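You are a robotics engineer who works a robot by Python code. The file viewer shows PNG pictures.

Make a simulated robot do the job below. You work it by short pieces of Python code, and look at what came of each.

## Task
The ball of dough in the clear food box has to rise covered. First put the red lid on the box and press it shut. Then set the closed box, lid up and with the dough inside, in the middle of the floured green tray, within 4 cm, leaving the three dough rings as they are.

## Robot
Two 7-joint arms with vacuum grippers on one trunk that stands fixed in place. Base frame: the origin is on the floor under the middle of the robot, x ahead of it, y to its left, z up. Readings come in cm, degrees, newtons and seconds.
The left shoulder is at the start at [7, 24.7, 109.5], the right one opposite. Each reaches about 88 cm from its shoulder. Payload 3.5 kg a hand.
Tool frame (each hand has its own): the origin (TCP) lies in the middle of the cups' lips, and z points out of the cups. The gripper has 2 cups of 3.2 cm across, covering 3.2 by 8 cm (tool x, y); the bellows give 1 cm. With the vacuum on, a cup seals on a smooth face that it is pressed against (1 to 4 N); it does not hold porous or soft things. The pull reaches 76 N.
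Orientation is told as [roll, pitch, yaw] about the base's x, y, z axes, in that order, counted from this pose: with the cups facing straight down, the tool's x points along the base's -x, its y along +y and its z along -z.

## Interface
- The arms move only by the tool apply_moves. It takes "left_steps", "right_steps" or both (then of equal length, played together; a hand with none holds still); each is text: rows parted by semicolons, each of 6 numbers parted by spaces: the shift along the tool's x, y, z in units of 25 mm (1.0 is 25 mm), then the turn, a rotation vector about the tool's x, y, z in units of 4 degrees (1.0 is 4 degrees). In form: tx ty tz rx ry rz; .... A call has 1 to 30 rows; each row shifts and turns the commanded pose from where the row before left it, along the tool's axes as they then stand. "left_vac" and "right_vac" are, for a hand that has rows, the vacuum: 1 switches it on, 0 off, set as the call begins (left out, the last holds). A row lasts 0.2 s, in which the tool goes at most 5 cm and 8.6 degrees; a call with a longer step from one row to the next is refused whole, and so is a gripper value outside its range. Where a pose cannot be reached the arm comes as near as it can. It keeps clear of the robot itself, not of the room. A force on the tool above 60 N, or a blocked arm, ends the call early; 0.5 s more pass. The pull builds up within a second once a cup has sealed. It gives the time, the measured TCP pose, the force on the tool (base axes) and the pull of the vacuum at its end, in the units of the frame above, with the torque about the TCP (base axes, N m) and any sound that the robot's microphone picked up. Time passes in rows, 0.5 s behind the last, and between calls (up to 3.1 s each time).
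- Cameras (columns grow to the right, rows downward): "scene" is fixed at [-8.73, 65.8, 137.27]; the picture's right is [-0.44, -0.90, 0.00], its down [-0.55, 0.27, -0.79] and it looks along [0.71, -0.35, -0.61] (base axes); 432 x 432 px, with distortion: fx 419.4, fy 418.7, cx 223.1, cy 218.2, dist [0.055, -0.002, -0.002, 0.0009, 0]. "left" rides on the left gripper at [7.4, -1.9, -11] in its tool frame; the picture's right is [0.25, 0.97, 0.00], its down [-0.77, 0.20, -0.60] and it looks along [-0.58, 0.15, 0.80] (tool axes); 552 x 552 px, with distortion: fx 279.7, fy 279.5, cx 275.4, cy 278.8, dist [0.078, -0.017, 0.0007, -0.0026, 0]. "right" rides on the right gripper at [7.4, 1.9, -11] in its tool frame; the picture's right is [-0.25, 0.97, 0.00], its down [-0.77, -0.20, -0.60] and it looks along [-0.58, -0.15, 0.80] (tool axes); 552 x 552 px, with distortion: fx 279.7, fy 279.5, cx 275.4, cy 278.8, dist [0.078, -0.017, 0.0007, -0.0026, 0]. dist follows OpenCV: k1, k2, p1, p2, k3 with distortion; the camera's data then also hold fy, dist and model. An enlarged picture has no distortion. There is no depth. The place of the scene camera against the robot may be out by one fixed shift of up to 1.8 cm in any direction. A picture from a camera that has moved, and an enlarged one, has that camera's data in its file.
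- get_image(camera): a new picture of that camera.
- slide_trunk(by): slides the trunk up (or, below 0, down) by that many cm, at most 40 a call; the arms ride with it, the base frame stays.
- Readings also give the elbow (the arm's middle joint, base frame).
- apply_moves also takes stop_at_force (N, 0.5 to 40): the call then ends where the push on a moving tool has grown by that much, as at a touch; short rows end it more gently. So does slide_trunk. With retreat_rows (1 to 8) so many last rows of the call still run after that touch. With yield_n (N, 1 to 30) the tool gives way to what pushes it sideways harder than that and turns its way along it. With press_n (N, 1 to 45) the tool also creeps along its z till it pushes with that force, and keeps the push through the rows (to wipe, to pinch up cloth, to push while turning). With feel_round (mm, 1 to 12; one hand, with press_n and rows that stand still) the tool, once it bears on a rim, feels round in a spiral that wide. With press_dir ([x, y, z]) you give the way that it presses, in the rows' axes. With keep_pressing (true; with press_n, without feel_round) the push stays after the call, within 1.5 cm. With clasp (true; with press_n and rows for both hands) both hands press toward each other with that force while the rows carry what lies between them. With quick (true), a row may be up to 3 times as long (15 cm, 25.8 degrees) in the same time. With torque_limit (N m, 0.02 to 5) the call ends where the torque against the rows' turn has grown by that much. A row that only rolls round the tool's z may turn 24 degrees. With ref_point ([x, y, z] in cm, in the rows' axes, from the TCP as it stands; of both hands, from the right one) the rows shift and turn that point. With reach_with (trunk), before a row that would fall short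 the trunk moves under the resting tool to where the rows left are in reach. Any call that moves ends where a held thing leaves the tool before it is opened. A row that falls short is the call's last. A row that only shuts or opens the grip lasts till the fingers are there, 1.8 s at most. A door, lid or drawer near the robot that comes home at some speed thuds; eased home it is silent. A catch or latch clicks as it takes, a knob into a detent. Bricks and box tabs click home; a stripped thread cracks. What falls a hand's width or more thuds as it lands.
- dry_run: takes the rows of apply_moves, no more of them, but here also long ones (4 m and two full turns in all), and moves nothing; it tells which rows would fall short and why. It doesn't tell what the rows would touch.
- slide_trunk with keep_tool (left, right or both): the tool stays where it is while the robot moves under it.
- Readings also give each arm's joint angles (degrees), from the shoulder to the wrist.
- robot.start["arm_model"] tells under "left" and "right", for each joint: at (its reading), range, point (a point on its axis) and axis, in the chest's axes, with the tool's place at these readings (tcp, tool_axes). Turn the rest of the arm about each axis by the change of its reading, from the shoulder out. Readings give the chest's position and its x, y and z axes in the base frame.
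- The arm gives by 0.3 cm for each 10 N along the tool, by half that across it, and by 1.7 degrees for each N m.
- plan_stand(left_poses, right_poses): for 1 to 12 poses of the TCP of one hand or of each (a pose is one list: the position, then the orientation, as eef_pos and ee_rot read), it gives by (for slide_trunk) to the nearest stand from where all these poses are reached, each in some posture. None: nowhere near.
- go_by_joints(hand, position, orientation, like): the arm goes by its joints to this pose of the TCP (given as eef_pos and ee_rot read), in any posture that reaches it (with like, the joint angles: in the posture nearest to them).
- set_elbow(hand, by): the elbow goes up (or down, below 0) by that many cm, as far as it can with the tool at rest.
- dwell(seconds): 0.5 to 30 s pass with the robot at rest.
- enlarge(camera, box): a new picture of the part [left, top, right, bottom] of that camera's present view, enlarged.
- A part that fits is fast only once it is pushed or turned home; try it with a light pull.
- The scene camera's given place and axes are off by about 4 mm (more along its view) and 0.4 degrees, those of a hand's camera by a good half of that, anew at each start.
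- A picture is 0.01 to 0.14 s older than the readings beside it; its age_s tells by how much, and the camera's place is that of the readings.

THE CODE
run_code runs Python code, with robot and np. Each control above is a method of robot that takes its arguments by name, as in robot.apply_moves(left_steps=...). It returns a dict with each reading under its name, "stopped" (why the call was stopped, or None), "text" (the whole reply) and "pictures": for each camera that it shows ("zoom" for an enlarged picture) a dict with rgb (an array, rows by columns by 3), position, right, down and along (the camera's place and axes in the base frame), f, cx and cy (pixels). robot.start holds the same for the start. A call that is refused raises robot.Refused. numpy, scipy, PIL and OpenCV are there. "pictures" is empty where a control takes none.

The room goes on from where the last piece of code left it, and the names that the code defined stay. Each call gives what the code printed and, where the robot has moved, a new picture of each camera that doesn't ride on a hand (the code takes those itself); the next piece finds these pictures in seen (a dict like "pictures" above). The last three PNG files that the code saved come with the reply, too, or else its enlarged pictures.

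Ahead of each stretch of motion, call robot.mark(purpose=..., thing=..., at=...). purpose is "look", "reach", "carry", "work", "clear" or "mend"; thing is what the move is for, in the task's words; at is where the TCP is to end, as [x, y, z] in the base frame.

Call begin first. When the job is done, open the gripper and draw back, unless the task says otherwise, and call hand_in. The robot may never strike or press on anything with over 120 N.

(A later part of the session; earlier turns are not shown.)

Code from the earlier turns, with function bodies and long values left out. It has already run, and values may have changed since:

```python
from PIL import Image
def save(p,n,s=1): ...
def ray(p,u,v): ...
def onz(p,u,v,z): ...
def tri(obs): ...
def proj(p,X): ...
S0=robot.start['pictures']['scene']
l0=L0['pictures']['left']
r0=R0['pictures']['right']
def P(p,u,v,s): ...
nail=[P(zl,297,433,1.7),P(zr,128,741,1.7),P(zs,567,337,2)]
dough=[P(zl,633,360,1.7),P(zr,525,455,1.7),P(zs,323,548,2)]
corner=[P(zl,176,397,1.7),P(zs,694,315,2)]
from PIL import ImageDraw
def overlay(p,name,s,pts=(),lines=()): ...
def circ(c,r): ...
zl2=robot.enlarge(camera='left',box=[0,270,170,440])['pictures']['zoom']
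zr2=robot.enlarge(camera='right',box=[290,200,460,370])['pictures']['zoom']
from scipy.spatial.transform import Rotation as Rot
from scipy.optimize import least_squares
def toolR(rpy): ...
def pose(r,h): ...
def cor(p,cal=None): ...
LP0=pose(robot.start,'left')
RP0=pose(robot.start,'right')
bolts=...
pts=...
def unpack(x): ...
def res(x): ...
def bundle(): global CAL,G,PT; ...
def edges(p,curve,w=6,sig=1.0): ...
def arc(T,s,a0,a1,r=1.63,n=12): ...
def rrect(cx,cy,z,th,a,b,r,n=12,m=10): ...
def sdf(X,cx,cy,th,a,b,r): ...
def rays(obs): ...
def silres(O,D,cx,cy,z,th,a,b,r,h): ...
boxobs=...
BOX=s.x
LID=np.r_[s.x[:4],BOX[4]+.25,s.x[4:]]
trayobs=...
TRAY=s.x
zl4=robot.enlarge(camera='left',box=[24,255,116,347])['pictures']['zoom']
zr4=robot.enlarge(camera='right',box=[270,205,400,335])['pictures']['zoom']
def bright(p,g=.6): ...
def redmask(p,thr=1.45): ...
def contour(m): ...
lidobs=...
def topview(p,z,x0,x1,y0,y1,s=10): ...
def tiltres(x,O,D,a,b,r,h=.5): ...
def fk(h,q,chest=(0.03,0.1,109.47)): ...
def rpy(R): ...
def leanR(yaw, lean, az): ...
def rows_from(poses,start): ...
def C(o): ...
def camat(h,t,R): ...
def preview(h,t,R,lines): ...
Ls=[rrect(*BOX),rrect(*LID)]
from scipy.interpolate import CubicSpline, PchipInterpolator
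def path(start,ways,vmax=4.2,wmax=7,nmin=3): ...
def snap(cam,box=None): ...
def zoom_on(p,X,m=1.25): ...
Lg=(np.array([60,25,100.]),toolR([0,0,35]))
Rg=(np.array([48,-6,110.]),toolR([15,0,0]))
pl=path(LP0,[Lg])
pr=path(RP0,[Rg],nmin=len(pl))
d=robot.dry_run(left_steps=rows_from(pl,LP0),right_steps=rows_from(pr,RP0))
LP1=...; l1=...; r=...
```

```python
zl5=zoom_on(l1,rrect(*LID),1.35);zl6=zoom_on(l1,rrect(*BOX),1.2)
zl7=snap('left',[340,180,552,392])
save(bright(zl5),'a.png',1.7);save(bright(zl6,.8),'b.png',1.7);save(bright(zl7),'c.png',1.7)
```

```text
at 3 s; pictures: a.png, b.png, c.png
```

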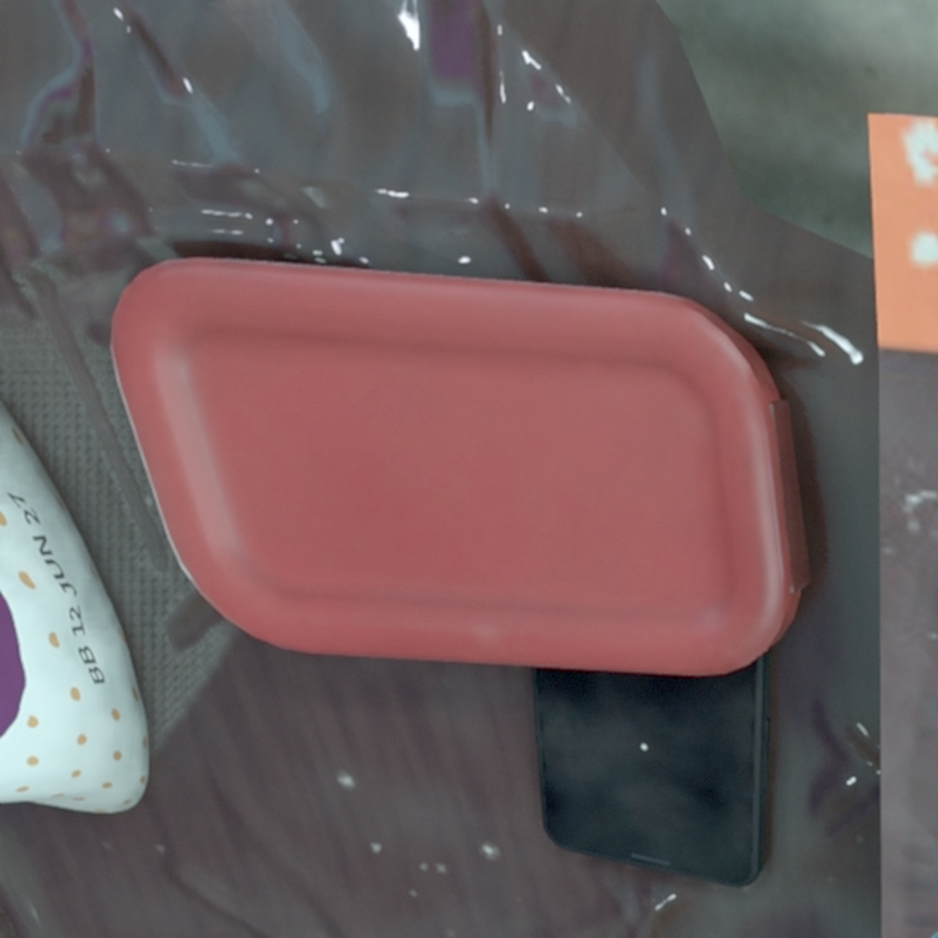

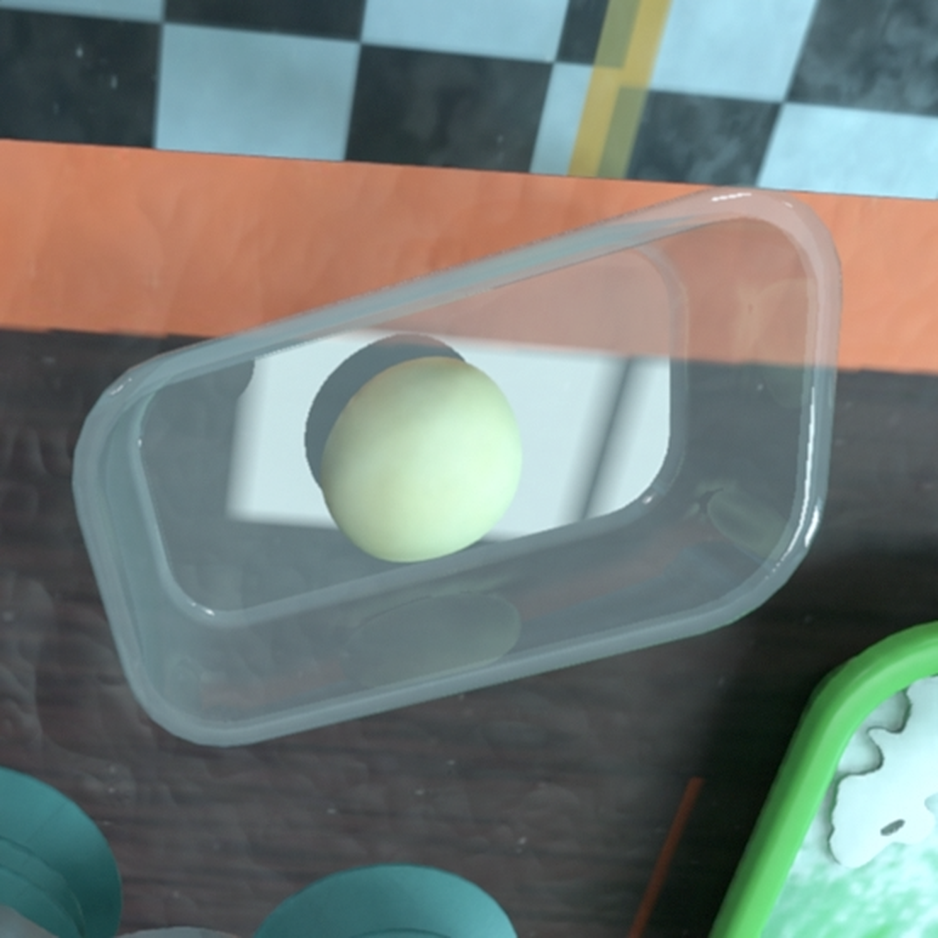

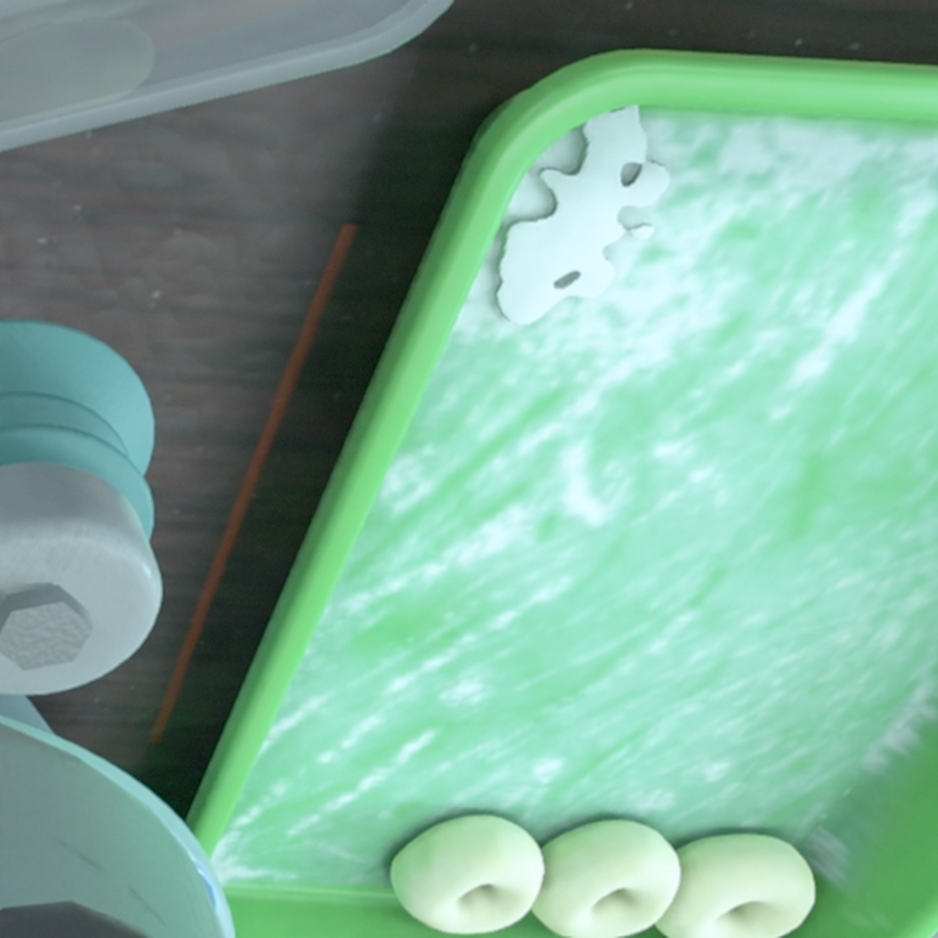

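```python
zl8=snap('left',[160,40,270,150]);zr8=snap('right',[330,20,550,240]);zs5=snap('scene',[230,156,302,228])
im=Image.new('RGB',(552*2,552));im.paste(Image.fromarray(zl8['rgb']),(0,0));
zl9=snap('left',[50,220,190,360]);im.paste(Image.fromarray(bright(zl9)['rgb']),(552,0));im.save('a.png')
save(zr8,'b.png',1.7);save(bright(zs5),'c.png',2)
```

```text
at 3 s; pictures: a.png, b.png, c.png
```

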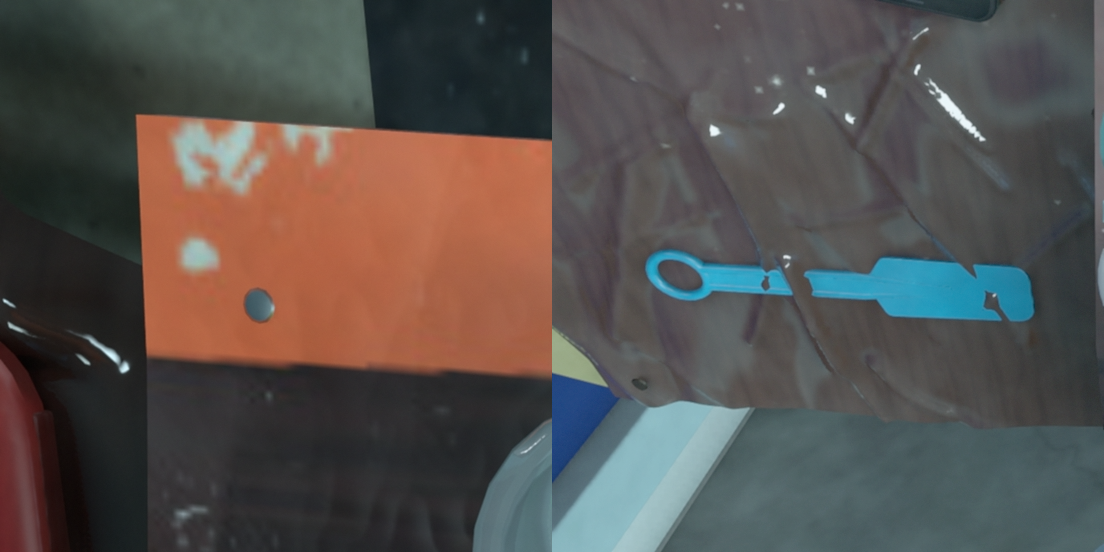

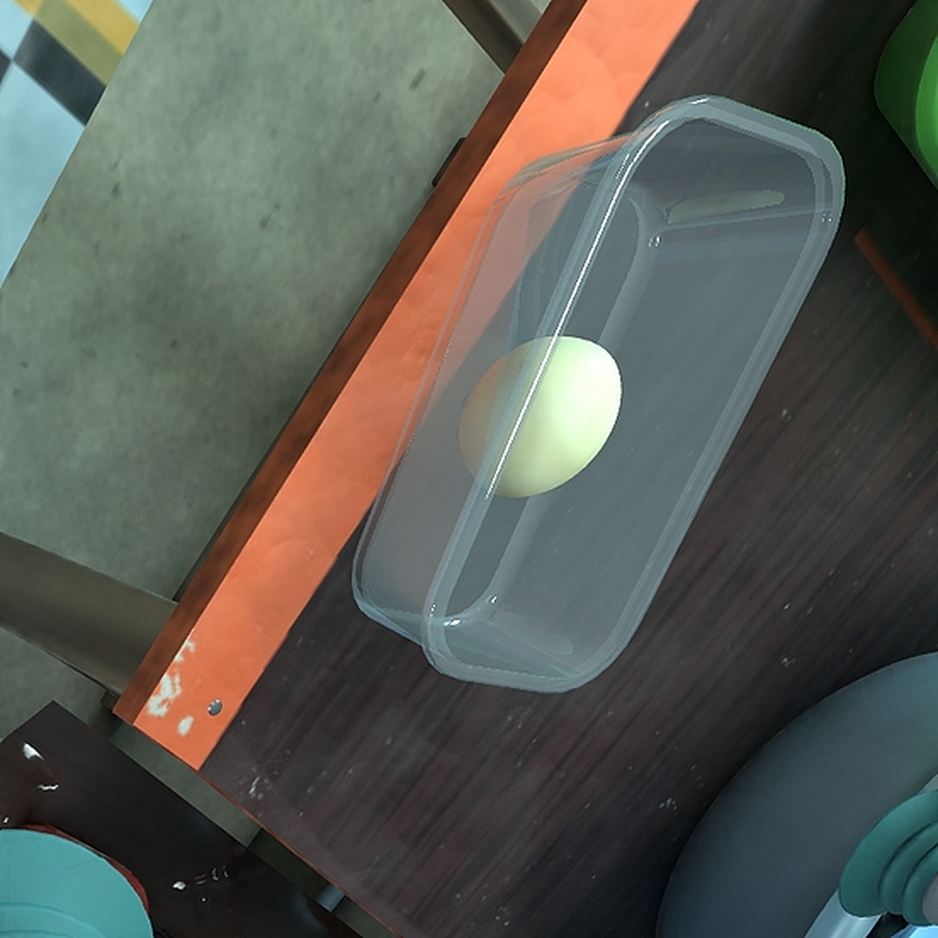

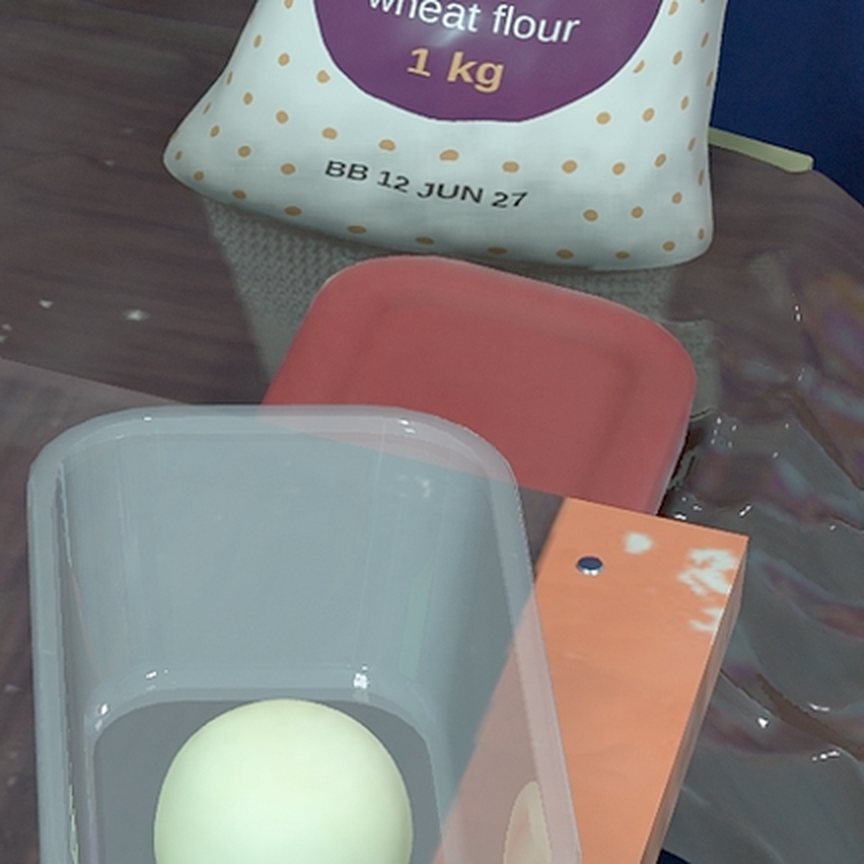

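```python
pts['nail']=nail+[P(zl8,259,305,1),P(zr8,215,708,1.7)]
pts['corner']=corner+[P(zl8,136,114,1),P(zr8,133,724,1.7)]
pts['dough']=dough+[P(zl6,422,460,1.7),P(zr8,541,416,1.7)]
pts['ring']+= [P(zl9,678.5-552,275,1)]
pts['BB']+= [P(zl5,93,668,1.7)]
pts['dot']+= [P(zl5,53,638,1.7)]
pts['spot']=[P(zl5,346,780,1.7),P(zl4,682,746,1.7),P(zs5,136,315,2)]
pts['spot2']=[P(zl5,376,848,1.7),P(zl4,762,797,1.7),P(zs5,46,303,2),P(zr4,523,740,1.7)]
pts['oline']=[P(zl6,696,779,1.7),P(zr8,860,234,1.7)]
bundle()
boxobs=boxobs[:3]+[(zl6,1.7,[(73,480),(80,432),(110,385),(160,354),(400,281),(560,232),(700,191),(750,187),(795,198),(828,228),(842,275),(836,400),(826,520),(803,567),(770,600),(725,626),(500,683),(280,738),(225,746),(180,738),(145,712),(122,670),(97,575)]),
(zr8,1.7,[(705,95),(760,110),(815,130),(838,152),(845,185),(835,235),(730,440),(625,645),(598,678),(562,693),(500,686),(450,676),(428,658),(421,630),(672,102)])]
O,D=rays(boxobs)
s=least_squares(lambda x:silres(O,D,*x),np.r_[BOX,.3],loss='soft_l1',f_scale=.1);BOX=s.x[:7];print('box',s.x.round(2),s.fun.round(2))
lidobs=lidobs[:2]+[(zs5,2,[(290,350),(270,388)]),(zl5,1.7,[(195,257),(300,263),(450,277),(600,287),(660,292),(705,308),(745,343),(772,382),(798,610),(780,642),(755,663),(715,675),(600,671),(450,662),(310,653),(265,640),(220,612),(182,565),(145,460),(112,350),(114,315),(130,283),(160,263)])]
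O,D=rays(lidobs)
def lidres(x,O,D):
    # side wall from z-0.3 to z-h, top plate 0.3 smaller
    R=Rot.from_euler('ZYX',x[3:6],degrees=True).as_matrix();o=(O-x[:3])@R;d=D@R
    a,b,r,h=x[6:10]
    return np.minimum(silres(o,d,0,0,-.3,0,a,b,r,h-.3),silres(o,d,0,0,0,0,a-.35,b-.35,r-.35,0))
for h in (.6,1,1.4,1.8):
    s=least_squares(lambda x:lidres(np.r_[x,h],O,D),[78,11,69,-44,0,0,8.6,5,3]);print(h,s.x.round(2),np.sqrt(np.mean(s.fun**2)).round(3))
trayobs=trayobs[:2]+[(zl7,1.7,[(930,66),(780,57),(640,48),(590,58),(530,88),(480,130),(340,460),(192,812)]),(l1,1.7,[(700,700),(800,708),(880,713),(920,700)])]
O,D=rays(trayobs)
s=least_squares(lambda x:silres(O,D,*x,0.4),TRAY,loss='soft_l1',f_scale=.3);TRAY=s.x;print('tray',TRAY.round(2),s.fun.round(2))
for uv in [(535,670),(545,835),(755,885),(767,660)]: print(onz(*C([P(zl5,*uv,1.7)])[0],66.8).round(1))
```

```text
{'scene': array([-0.35, -0.51,  1.91,  0.21, -0.42,  0.25]), 'left': array([-0.35, -0.2 ,  0.46,  0.07, -0.08,  0.05]), 'right': array([-0.03,  0.28,  0.46, -0.33, -0.11, -0.06])} [2.4  2.7  1.63 0.01] rms 2.98 42.4
nail [62.27 17.42 77.84] [0.05 0.04 0.11]
dough [54.94 28.62 80.16] [0.09 0.08 0.16]
corner [61.75 13.98 77.82] [0.05 0.05 0.1 ]
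nail2 [23.77 52.77 77.82] [0.06 0.06 0.19]
corner2 [20.26 53.56 77.83] [0.06 0.06 0.19]
ring [108.07  21.6   66.09] [0.23 0.07 0.25]
BB [91.99  5.77 68.1 ] [0.18 0.1  0.24]
dot [88.62  4.89 70.43] [0.34 0.22 0.45]
ycorner [124.02  17.15  64.45] [1.94 0.58 1.11]
spot [91.54 12.11 65.72] [0.16 0.08 0.23]
spot2 [93.06 14.   65.76] [0.16 0.07 0.23]
oline [53.47 42.79 78.16] [0.06 0.22 0.28]
box [ 55.08  28.59  83.86 -25.52   8.13   4.52   2.57   0.39] [ 0.03  0.02 -0.04 -0.07  0.03  0.15  0.05 -0.01  0.01  0.06 -0.    0.04
  0.   -0.01  0.06  0.06  0.04 -0.02 -0.03 -0.07 -0.05 -0.06  0.11  0.13
  0.07 -0.05 -0.05 -0.01 -0.04 -0.08  0.01  0.02 -0.08 -0.07 -0.04 -0.01
  0.15  0.22  0.18  0.11  0.06  0.04  0.    0.06  0.09  0.02 -0.17 -0.1
 -0.15 -0.1  -0.04  0.12 -0.04  0.    0.01  0.04  0.04  0.05  0.02 -0.03
 -0.03 -0.01 -0.03  0.01  0.08  0.08  0.02 -0.02 -0.01  0.02 -0.06 -0.03
 -0.03  0.01 -0.07 -0.12 -0.12 -0.12 -0.16 -0.12 -0.05 -0.13 -0.07  0.16
  0.11  0.1   0.08  0.04  0.01 -0.1 ]
0.6 [ 78.66  10.52  67.93 -45.63  -5.99   6.01   8.59   4.99   3.2 ] 0.048
1 [ 78.6   10.49  68.26 -45.12  -3.5    6.17   8.63   4.95   3.18] 0.047
1.4 [ 78.6   10.46  68.41 -44.95  -2.41   6.1    8.61   4.93   3.15] 0.047
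1.8 [ 78.61  10.43  68.53 -44.82  -1.49   6.04   8.59   4.91   3.12] 0.048
tray [51.98 63.93 82.56 47.07 20.88 15.44  3.08] [-0.09 -0.88  0.02 -0.09 -0.28 -0.07 -0.15 -0.28 -0.32  0.06  0.1   0.13
  0.   -0.17 -0.36 -0.49 -0.25 -0.08  0.36  1.09  0.22 -0.25  0.12  0.19
  0.27  0.21  0.16  0.19  0.03  0.13 -0.56  0.07  0.46  0.67]
[82.7 14.4 66.8]
[87.4 17.6 66.8]
[83.6 23.3 66.8]
[77.  18.9 66.8]
at 3 s; pictures: none, as the robot has not moved
```

```python
pts['dot'][-1]=P(zl5,27,580,1.7)
bundle()
O,D=rays(boxobs)
s=least_squares(lambda x:silres(O,D,*x),np.r_[BOX,.3],loss='soft_l1',f_scale=.1);BOX=s.x[:7];print('box',s.x.round(2),s.fun.std().round(3))
O,D=rays(lidobs)
for h in (1,1.8,1.4):
    s=least_squares(lambda x:lidres(np.r_[x,h],O,D),[78,11,69,-44,0,0,8.6,5,3]);print(h,s.x.round(2),np.sqrt(np.mean(s.fun**2)).round(3))
LD=np.r_[s.x,1.4]
def lidR(x): return Rot.from_euler('ZYX',x[3:6],degrees=True).as_matrix()
def lidline(x,dz=-.3): return rrect(0,0,dz,0,*x[6:9])@lidR(x).T+x[:3]
def grasp(x,off,lean):
    Rl=lidR(x);t=x[:3]+Rl@np.array([-off,0,-.3]);R=Rl@toolR([0,0,90])
    az=np.radians(-11);return t,Rot.from_rotvec(np.array([np.sin(az),-np.cos(az),0])*np.radians(lean)).as_matrix()@R
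for off,lean in ((0,0),(1,0),(2,0),(2,2),(2,4),(1.5,5),(0,8)):
    t,R=grasp(LD,off,lean);w=t-19*R[:,2]+[0,0,20]
    d=robot.dry_run(left_steps=rows_from([(t+[-3,0,27],R),(t+[0,0,20],R)],LP1))
    print(off,lean,t.round(1),rpy(R).round(1),np.linalg.norm(w-[7.04,24.73,109.47]).round(2),d['text'])
```

```text
{'scene': array([-0.37, -0.52,  1.94,  0.2 , -0.39,  0.24]), 'left': array([-0.34, -0.19,  0.47,  0.09, -0.11,  0.03]), 'right': array([-0.03,  0.28,  0.47, -0.33, -0.12, -0.05])} [2.39 2.69 1.62 0.02] rms 0.65 3.6
nail [62.27 17.41 77.84] [0.05 0.04 0.11]
dough [54.94 28.6  80.16] [0.09 0.08 0.16]
corner [61.75 13.97 77.82] [0.05 0.05 0.1 ]
nail2 [23.77 52.75 77.83] [0.06 0.05 0.19]
corner2 [20.26 53.54 77.84] [0.06 0.06 0.19]
ring [108.06  21.57  66.09] [0.23 0.07 0.25]
BB [92.    5.74 68.1 ] [0.18 0.1  0.24]
dot [89.84  3.86 69.28] [0.19 0.11 0.25]
ycorner [123.96  17.13  64.45] [1.89 0.57 1.09]
spot [91.55 12.08 65.71] [0.16 0.08 0.23]
spot2 [93.06 13.97 65.76] [0.16 0.07 0.23]
oline [53.49 42.76 78.16] [0.05 0.21 0.28]
box [ 55.08  28.58  83.86 -25.53   8.13   4.52   2.57   0.4 ] 0.078
1 [ 78.71  10.48  67.94 -45.74  -5.8    5.78   8.57   4.98   3.18] 0.049
1.8 [ 78.65  10.4   68.43 -45.05  -2.12   5.88   8.58   4.92   3.12] 0.05
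1.4 [ 78.64  10.43  68.3  -45.17  -3.04   5.95   8.6    4.94   3.15] 0.049
0 0 [78.7 10.4 68. ] [-3.1 -5.9 45.1] 71.17 left hand would fall short: row 2 (row 2: the arm is stretched; short by 3.3 cm and 0.0 degrees; no clear posture reaches the last pose from here; it does with the tool turned by [-21.0, -21.0, -3.0] degrees about the base axes; with reach_with the robot looks for a place from which the rows are in reach)
1 0 [78.  11.2 68. ] [-3.1 -5.9 45.1] 70.34 left hand would fall short: row 2 (row 2: the arm is stretched; short by 1.4 cm and 0.0 degrees; no clear posture reaches the last pose from here; it does with the tool turned by [-21.0, -21.0, -3.0] degrees about the base axes; with reach_with the robot looks for a place from which the rows are in reach)
2 0 [77.3 11.9 67.9] [-3.1 -5.9 45.1] 69.51 every row is in reach
2 2 [77.3 11.9 67.9] [-4.7 -7.1 45.3] 68.85 every row is in reach
2 4 [77.3 11.9 67.9] [-6.4 -8.2 45.6] 68.2 every row is in reach
1.5 5 [77.6 11.5 67.9] [-7.3 -8.7 45.7] 68.29 every row is in reach
0 8 [78.7 10.4 68. ] [ -9.8 -10.3  46.1] 68.58 every row is in reach
at 3 s; pictures: scene
```

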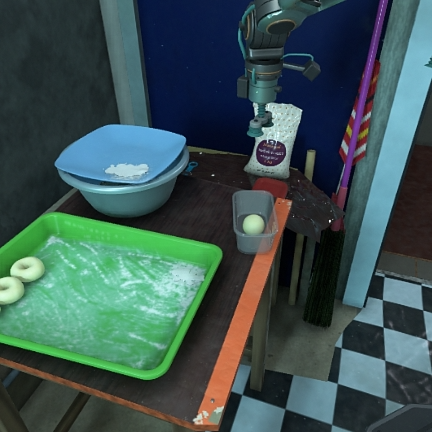

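```python
print(fk('left',r['left_joint angles'])[0]-LP1[0])
tg,Rg_=grasp(LD,1.8,6)
ta=tg-7*Rg_[:,2]+[0,0,20]
CMD=Lg
pl=path(CMD,[(ta,Rg_)])
d=robot.dry_run(left_steps=rows_from(pl,CMD));print(ta,len(pl),d['text'])
if 'every row' in d['text']:
    robot.mark(purpose='reach',thing='red lid',at=[round(float(v),1) for v in tg])
    r=robot.apply_moves(left_steps=rows_from(pl,CMD));print(r['text']);CMD=pl[-1]
    LP2=pose(r,'left');print('cmd',CMD[0].round(2),rpy(CMD[1]).round(1))
    l2=snap('left');zl10=zoom_on(l2,lidline(LD),1.3)
    overlay(cor(l2),'a.png',1.7,lines=[lidline(LD)]);save(bright(zl10),'b.png',1.7)
```

```text
[-0.05470088  0.12805246 -0.1138591 ]
[75.92015815 11.60643529 94.74792768] 8 every row is in reach
t: 4.8
left_eef_pos: [75.87, 11.57, 94.65]
left_ee_rot: [-8.1, -9.4, 45.6]
left_force: [0.0, -0.4, -0.3]
left_moment: [-0.02, -0.03, 0.02]
left_pull: 0.1
left_joint angles: [114.8, -12.9, -5.7, 43.5, -14.4, -58.2, 68.5]
left_elbow: [40.1, 17.04, 121.73]
right_eef_pos: [48.06, -6.17, 109.9]
right_ee_rot: [15.3, 0.1, 0.0]
right_force: [0.4, 0.5, 0.3]
right_moment: [-0.01, 0.03, 0.01]
right_pull: 0.1
right_joint angles: [136.8, 22.2, 71.1, 100.3, 62.9, -44.7, -2.5]
right_elbow: [31.24, -35.22, 133.88]
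left joints allow a turn about the tool's z of: [280.0, -160.0]
trunk travel left (down, up): [-59.1, 24.9]
chest position: [0.02, 0.06, 109.47]
chest axes: [[1.0, 0.0001, 0.0], [-0.0001, 1.0, 0.0002], [0.0, -0.0002, 1.0]]
cmd [75.92 11.61 94.75] [-8.1 -9.3 45.8]
at 5 s; pictures: scene, a.png, b.png
```

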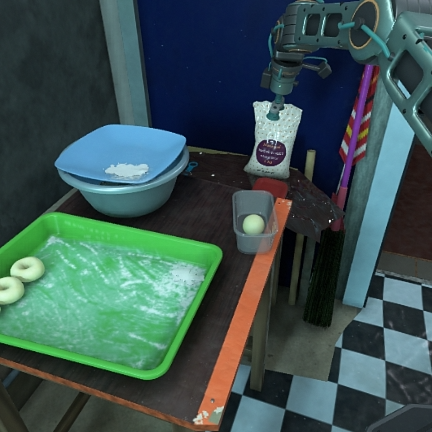

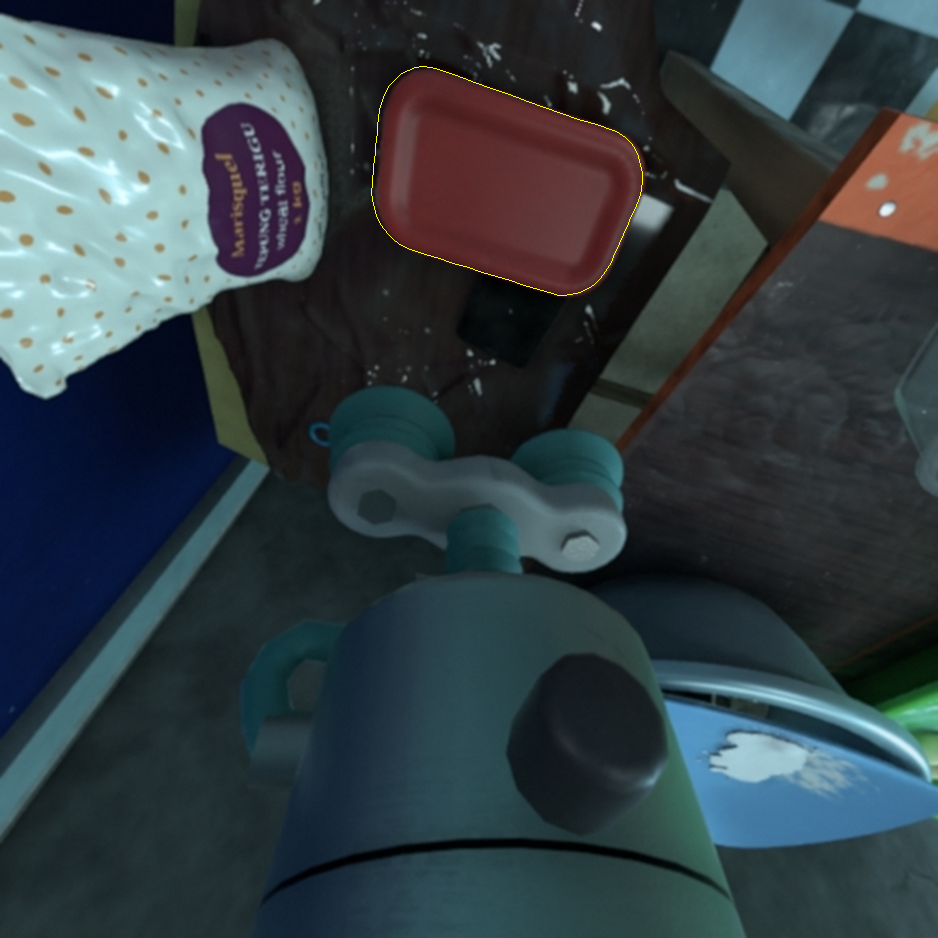

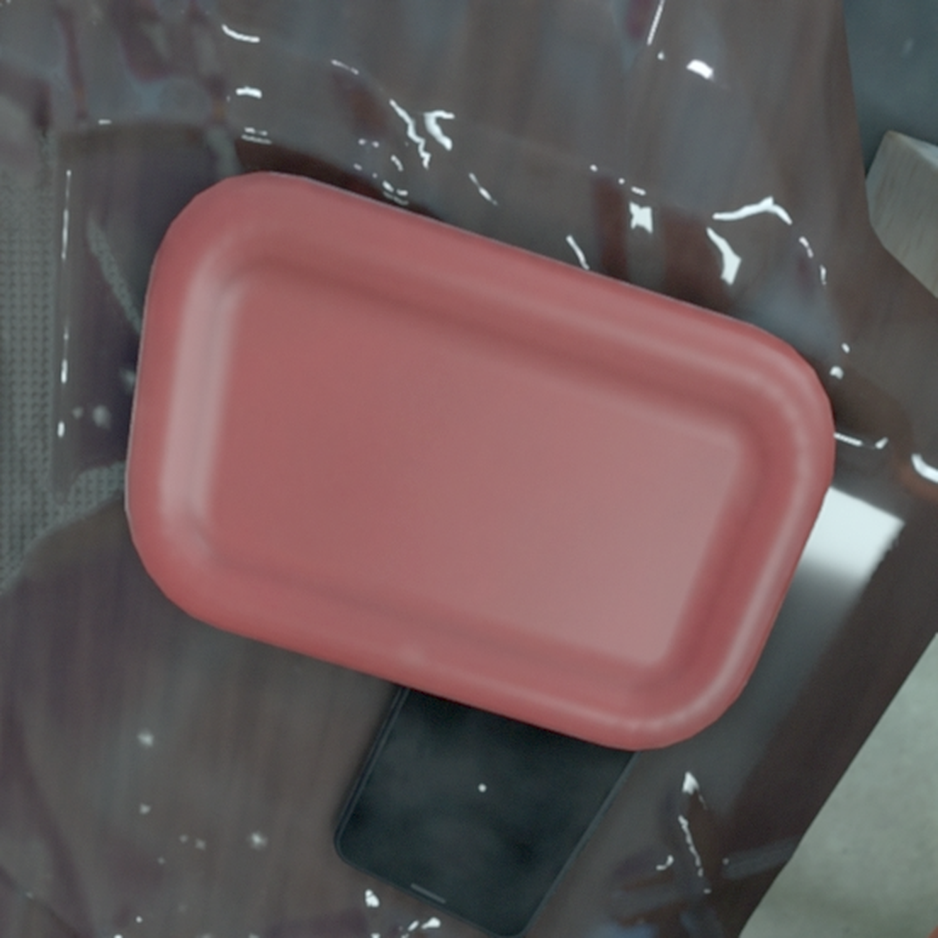

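```python
lidobs=lidobs[:4]+[(zl10,1.7,[(270,171),(320,183),(450,224),(600,275),(750,324),(795,348),(824,386),(835,435),(828,490),(790,585),(750,680),(718,720),(675,745),(630,750),(570,738),(400,685),(235,634),(180,608),(143,567),(125,505),(135,390),(150,275),(172,222),(220,182)])]
O,D=rays(lidobs)
for h in (1,1.8,1.4):
    s=least_squares(lambda x:lidres(np.r_[x,h],O,D),LD[:9]);print(h,s.x.round(2),np.sqrt(np.mean(s.fun**2)).round(3))
LD=np.r_[s.x,1.4]
def tolid(x,p,u,v,s,dz):
    O,D=rays([(p,s,[(u,v)])]);o=(O[0]-x[:3])@lidR(x);d=D[0]@lidR(x);return (o+d*(dz-o[2])/d[2]).round(2)
print([tolid(LD,zl10,*uv,1.7,-.3) for uv in [(235,300),(205,545),(735,440),(660,660)]])
r=robot.slide_trunk(by=-20);print(r['text'])
CMD=(CMD[0]+[0,0,-20],CMD[1]);LP3=pose(r,'left');RP3=pose(r,'right')
l3=snap('left');r3=snap('right');zr11=zoom_on(r3,np.vstack([lidline(LD),LP3[0]]),1.4)
overlay(cor(bright(l3)),'a.png',1.7,lines=[lidline(LD)]);overlay(cor(r3),'b.png',1.7,lines=[lidline(LD)]);save(bright(zr11),'c.png',1.7)
```

```text
1 [ 78.43  10.53  68.58 -45.    -2.49   6.06   8.54   4.92   3.1 ] 0.06
1.8 [ 78.45  10.48  68.77 -44.73  -1.11   5.91   8.49   4.88   3.05] 0.06
1.4 [ 78.44  10.51  68.67 -44.87  -1.82   5.96   8.52   4.9    3.07] 0.059
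[array([ 6.34, -2.31, -0.3 ]), array([ 6.14,  3.01, -0.3 ]), array([-5.88, -2.74, -0.3 ]), array([-6.1 ,  2.36, -0.3 ])]
t: 7.8
left_eef_pos: [75.73, 11.58, 74.9]
left_ee_rot: [-8.2, -9.4, 45.6]
left_force: [0.4, -0.7, 0.8]
left_moment: [-0.02, -0.02, 0.01]
left_pull: 0.1
left_joint angles: [114.4, -13.3, -9.2, 42.7, -20.8, -57.7, 73.8]
left_elbow: [40.04, 16.8, 100.97]
right_eef_pos: [47.94, -6.08, 89.94]
right_ee_rot: [15.3, 0.1, 0.0]
right_force: [0.6, 0.1, -0.4]
right_moment: [-0.03, -0.01, 0.02]
right_pull: 0.1
right_joint angles: [136.4, 22.2, 71.8, 100.1, 63.9, -44.5, -3.0]
right_elbow: [31.23, -35.25, 113.26]
trunk travel left (down, up): [-39.1, 44.9]
chest position: [0.04, -0.05, 89.46]
chest axes: [[1.0, 0.0, -0.0001], [0.0, 1.0, 0.0001], [0.0001, -0.0001, 1.0]]
at 8 s; pictures: scene, a.png, b.png, c.png
```

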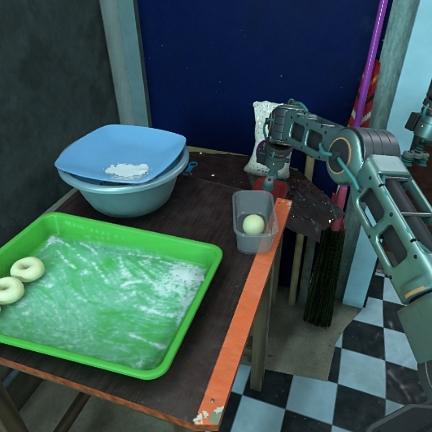

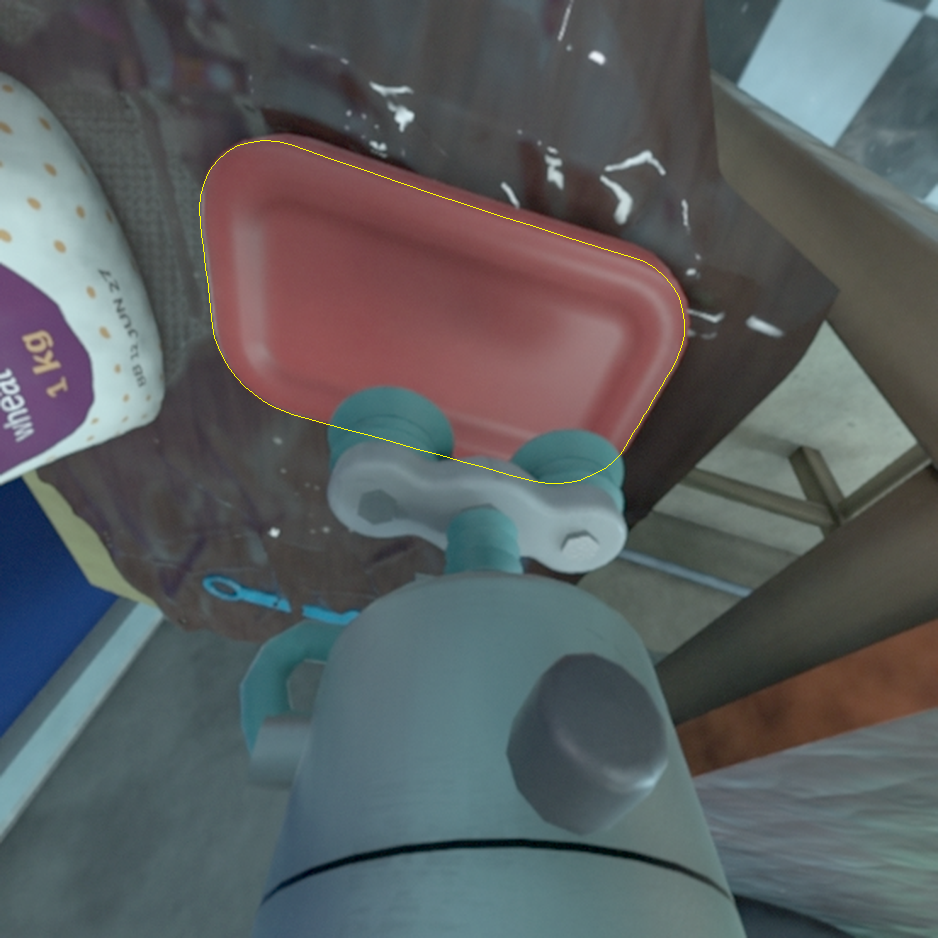

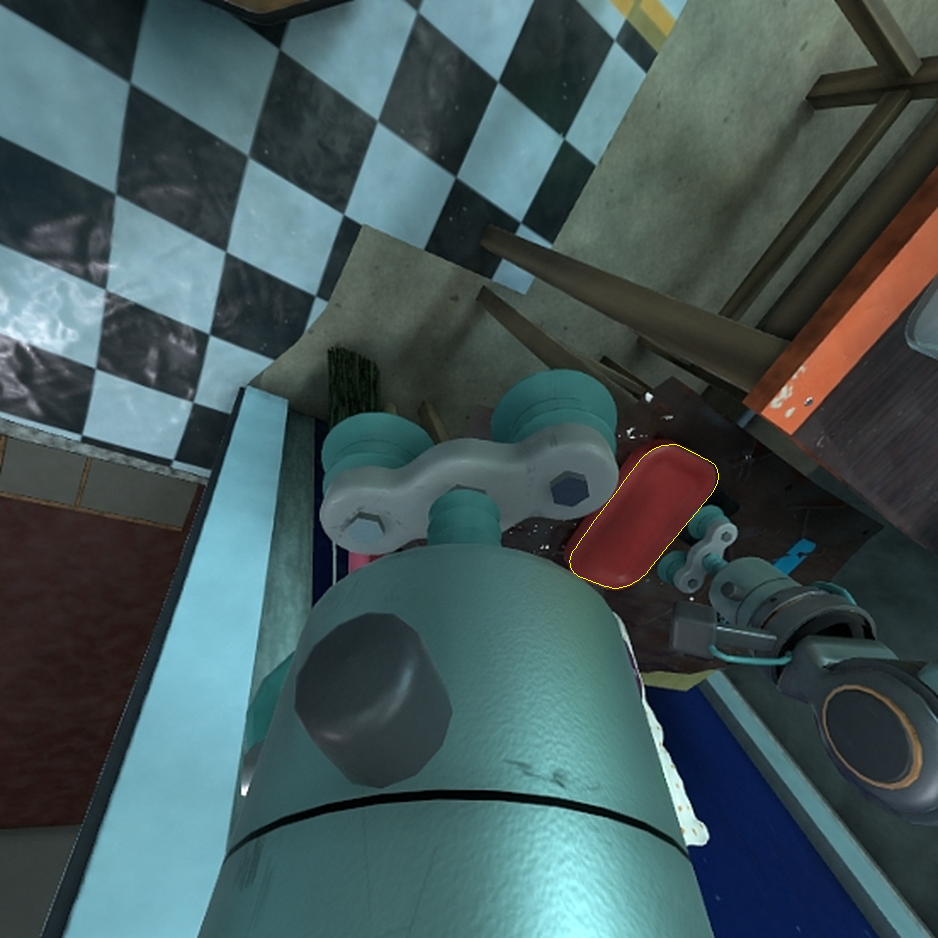

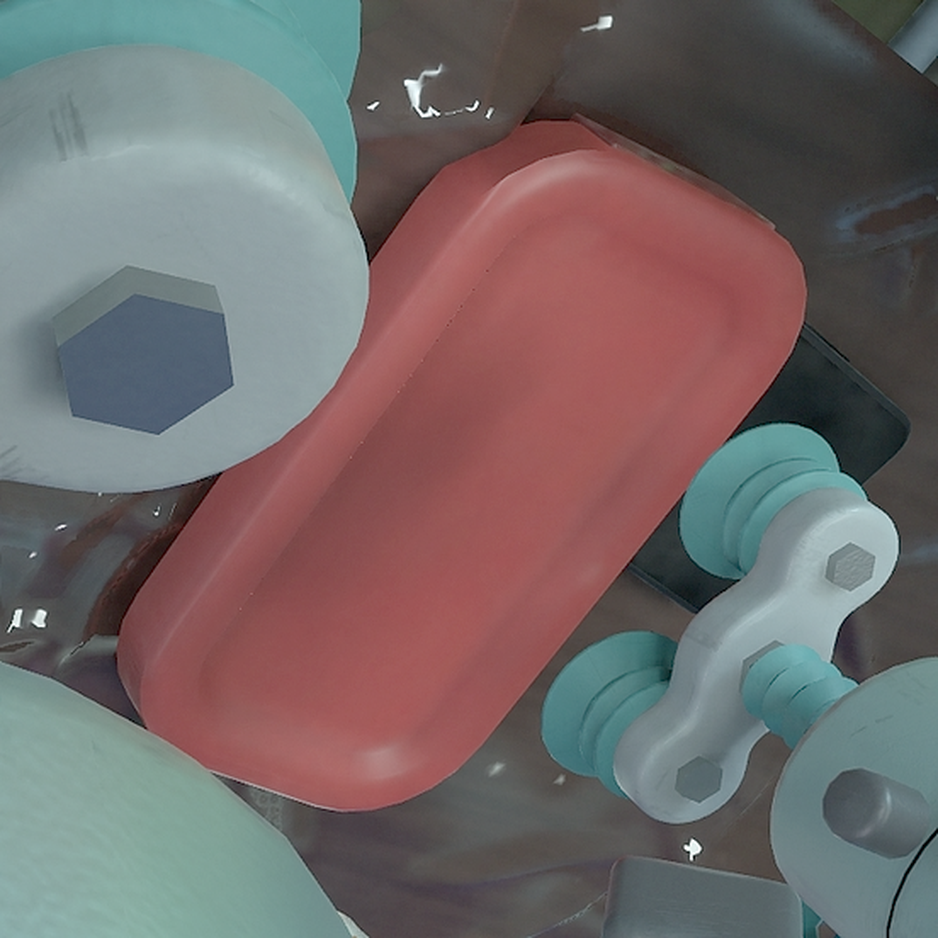

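```python
bolts+=[(P(zr11,851,567,1.7),LP3,1),(P(zr11,700,780,1.7),LP3,-1)]
pts['spot']+=[P(zr11,496,769,1.7),P(zl10,146,739,1.7)];pts['spot2']+=[P(zr11,560,781,1.7),P(zl10,144,808,1.7)]
bundle()
zl11=zoom_on(l3,lidline(LD),1.15);save(bright(zl11),'a.png',1.7)
```

```text
{'scene': array([-0.4 , -0.22,  2.27,  0.32, -0.37,  0.3 ]), 'left': array([-0.33, -0.38,  0.64, -0.02, -0.14,  0.05]), 'right': array([-0.04,  0.1 ,  0.72, -0.41, -0.02, -0.28])} [2.39 2.42 1.63 0.27] rms 0.84 5.3
nail [62.27 17.42 77.68] [0.04 0.03 0.12]
dough [54.95 28.59 79.95] [0.08 0.08 0.17]
corner [61.74 13.99 77.67] [0.04 0.04 0.11]
nail2 [23.81 52.73 77.73] [0.05 0.05 0.2 ]
corner2 [20.32 53.52 77.74] [0.05 0.06 0.2 ]
ring [107.74  21.6   66.22] [0.3  0.08 0.24]
BB [91.74  5.86 68.2 ] [0.17 0.08 0.2 ]
dot [89.63  3.97 69.33] [0.16 0.1  0.2 ]
ycorner [123.11  17.33  64.89] [1.86 0.56 1.04]
spot [91.16 12.23 65.97] [0.08 0.05 0.14]
spot2 [92.71 14.07 65.96] [0.08 0.04 0.13]
oline [53.47 43.08 77.57] [0.04 0.2  0.23]
at 8 s; pictures: a.png
```

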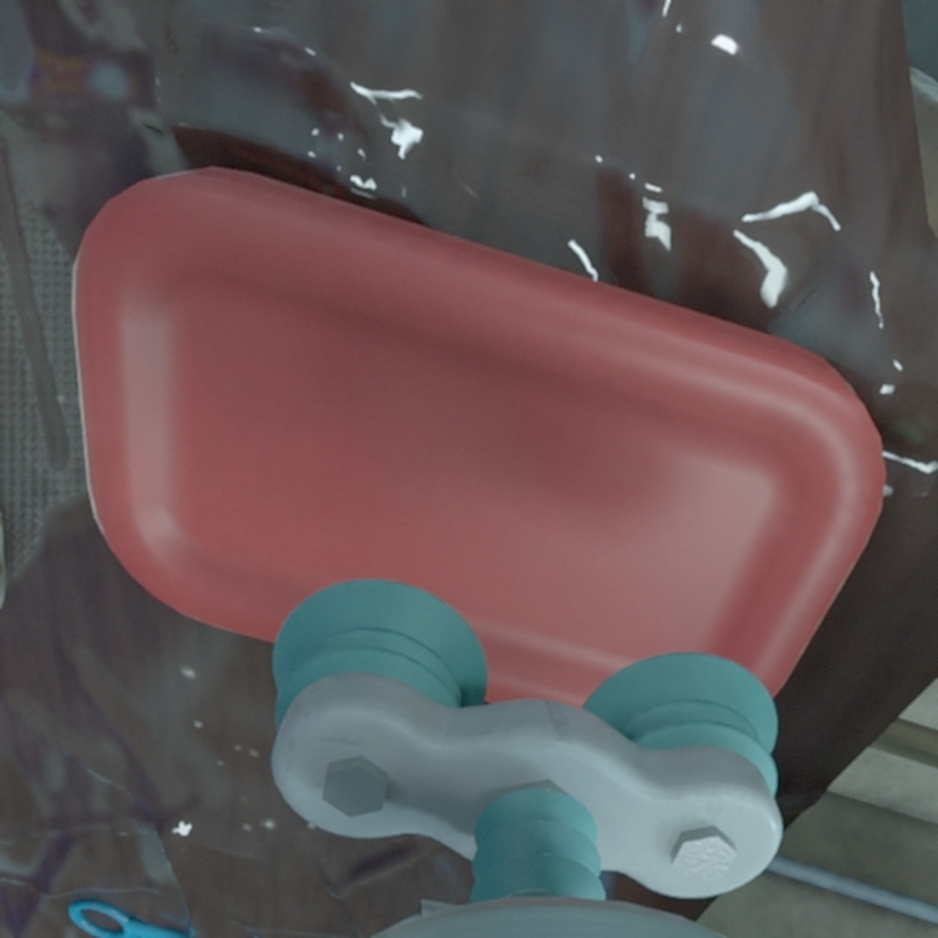

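```python
lidobs=lidobs[:5]+[(zl11,1.7,[(215,167),(280,181),(430,228),(600,281),(770,334),(820,354),(856,389),(880,432),(886,475),(878,520),(835,600),(785,685),(265,640),(205,624),(155,597),(115,560),(91,505),(80,390),(72,280),(80,238),(108,202),(148,179)]),
(zr11,1.7,[(535,120),(440,170),(380,248),(205,497),(130,607),(117,660),(240,782),(300,803),(350,811),(405,800),(455,770),(540,675),(620,575),(672,510),(745,415),(790,355),(806,295),(793,248)])]
O,D=rays(lidobs)
s=least_squares(lambda x:lidres(x,O,D),LD);print(s.x.round(2),np.sqrt(np.mean(s.fun**2)).round(3));LD=s.x
O,D=rays(lidobs[-3:])
s=least_squares(lambda x:lidres(x,O,D),LD);print(s.x.round(2),np.sqrt(np.mean(s.fun**2)).round(3))
print([tolid(LD,zl11,*uv,1.7,-.3) for uv in [(178,320),(185,535),(775,490),(710,640)]])
sh=np.array([7.03,24.6,89.47])
for off,lean in ((1.8,6),(1.5,6),(1.8,4),(1.5,7),(1.2,7),(1,8)):
    t,R=grasp(LD,off,lean);t=t+.5*R[:,2];w=t-19*R[:,2]
    d=robot.dry_run(left_steps=rows_from([(t,R)],CMD))
    print(off,lean,t.round(1),rpy(R).round(1),np.linalg.norm(w-sh).round(2),d['text'])
print(np.linalg.norm(LP3[0]-19*LP3[1][:,2]-sh),fk('left',r['left_joint angles'],r['chest position'])[0]-LP3[0])
```

```text
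[ 78.41  10.53  68.53 -44.91  -2.37   5.97   8.49   4.89   3.06   1.8 ] 0.069
[ 78.41  10.56  68.6  -44.85  -2.48   4.88   8.46   4.89   2.98   1.96] 0.073
[array([ 6.28, -2.39, -0.3 ]), array([ 6.18,  2.38, -0.3 ]), array([-6.2 , -2.54, -0.3 ]), array([-6.38,  1.27, -0.3 ])]
1.8 6 [77.3 11.8 67.7] [-7.4 -9.3 46. ] 67.75 every row is in reach
1.5 6 [77.5 11.6 67.7] [-7.4 -9.3 46. ] 68.0 every row is in reach
1.8 4 [77.3 11.8 67.7] [-5.7 -8.2 45.7] 68.38 every row is in reach
1.5 7 [77.5 11.6 67.7] [-8.3 -9.8 46.1] 67.69 every row is in reach
1.2 7 [77.7 11.4 67.7] [-8.3 -9.8 46.1] 67.94 every row is in reach
1 8 [77.9 11.3 67.7] [ -9.1 -10.3  46.3] 67.79 every row is in reach
66.09328129472587 [ 0.12816946 -0.00582759 -0.14968784]
at 8 s; pictures: scene
```

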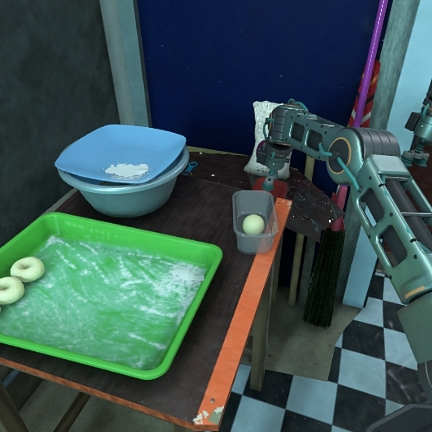

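```python
tg,Rg_=grasp(LD,1.7,6.5);n=lidR(LD)[:,2]
pl=[(CMD[0]+(tg+1.2*n-CMD[0])*f,Rg_) for f in (.33,.66,1)]+[(tg+k*n,Rg_) for k in (.8,.5,.2,0,-.2,-.4,-.6,-.8,-1.0)]
robot.mark(purpose='reach',thing='red lid',at=[round(float(v),1) for v in tg])
r=robot.apply_moves(left_steps=rows_from(pl,CMD),left_vac=1,stop_at_force=4);print(r['text']);print(tg,rpy(Rg_))
LP4=pose(r,'left')
l4=snap('left');r4=snap('right');zr12=zoom_on(r4,np.vstack([lidline(LD),LP3[0]]),1.4)
overlay(cor(bright(l4)),'a.png',1.7,lines=[lidline(LD)]);overlay(cor(bright(zr12)),'b.png',1.7,lines=[lidline(LD)])
```

```text
t: 11.2
left_eef_pos: [77.11, 11.66, 68.61]
left_ee_rot: [-7.8, -9.7, 46.0]
left_force: [-0.1, 0.5, 0.0]
left_moment: [0.02, 0.07, 0.02]
left_pull: 76.3
left_joint angles: [105.6, -13.1, -10.0, 36.0, -17.2, -56.5, 72.2]
left_elbow: [41.39, 17.26, 95.92]
right_eef_pos: [47.92, -6.09, 89.91]
right_ee_rot: [15.3, 0.1, 0.0]
right_force: [0.4, 0.6, -0.3]
right_moment: [-0.02, 0.04, -0.01]
right_pull: 0.0
right_joint angles: [136.3, 22.3, 71.8, 100.1, 63.8, -44.5, -2.9]
right_elbow: [31.23, -35.25, 113.26]
left joints allow a turn about the tool's z of: [270.0, -150.0]
trunk travel left (down, up): [-39.1, 44.9]
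chest position: [0.02, -0.06, 89.46]
chest axes: [[1.0, 0.0, 0.0001], [0.0, 1.0, 0.0002], [-0.0001, -0.0002, 1.0]]
stopped in row 7 (left hand): the force on the tool changed by as much as was asked; the commanded pose now lies on the row's line, as far along as the tool got
[77.24145511 11.74394385 68.16436116] [-7.86232728 -9.53116821 46.07391888]
at 11 s; pictures: scene, a.png, b.png
```

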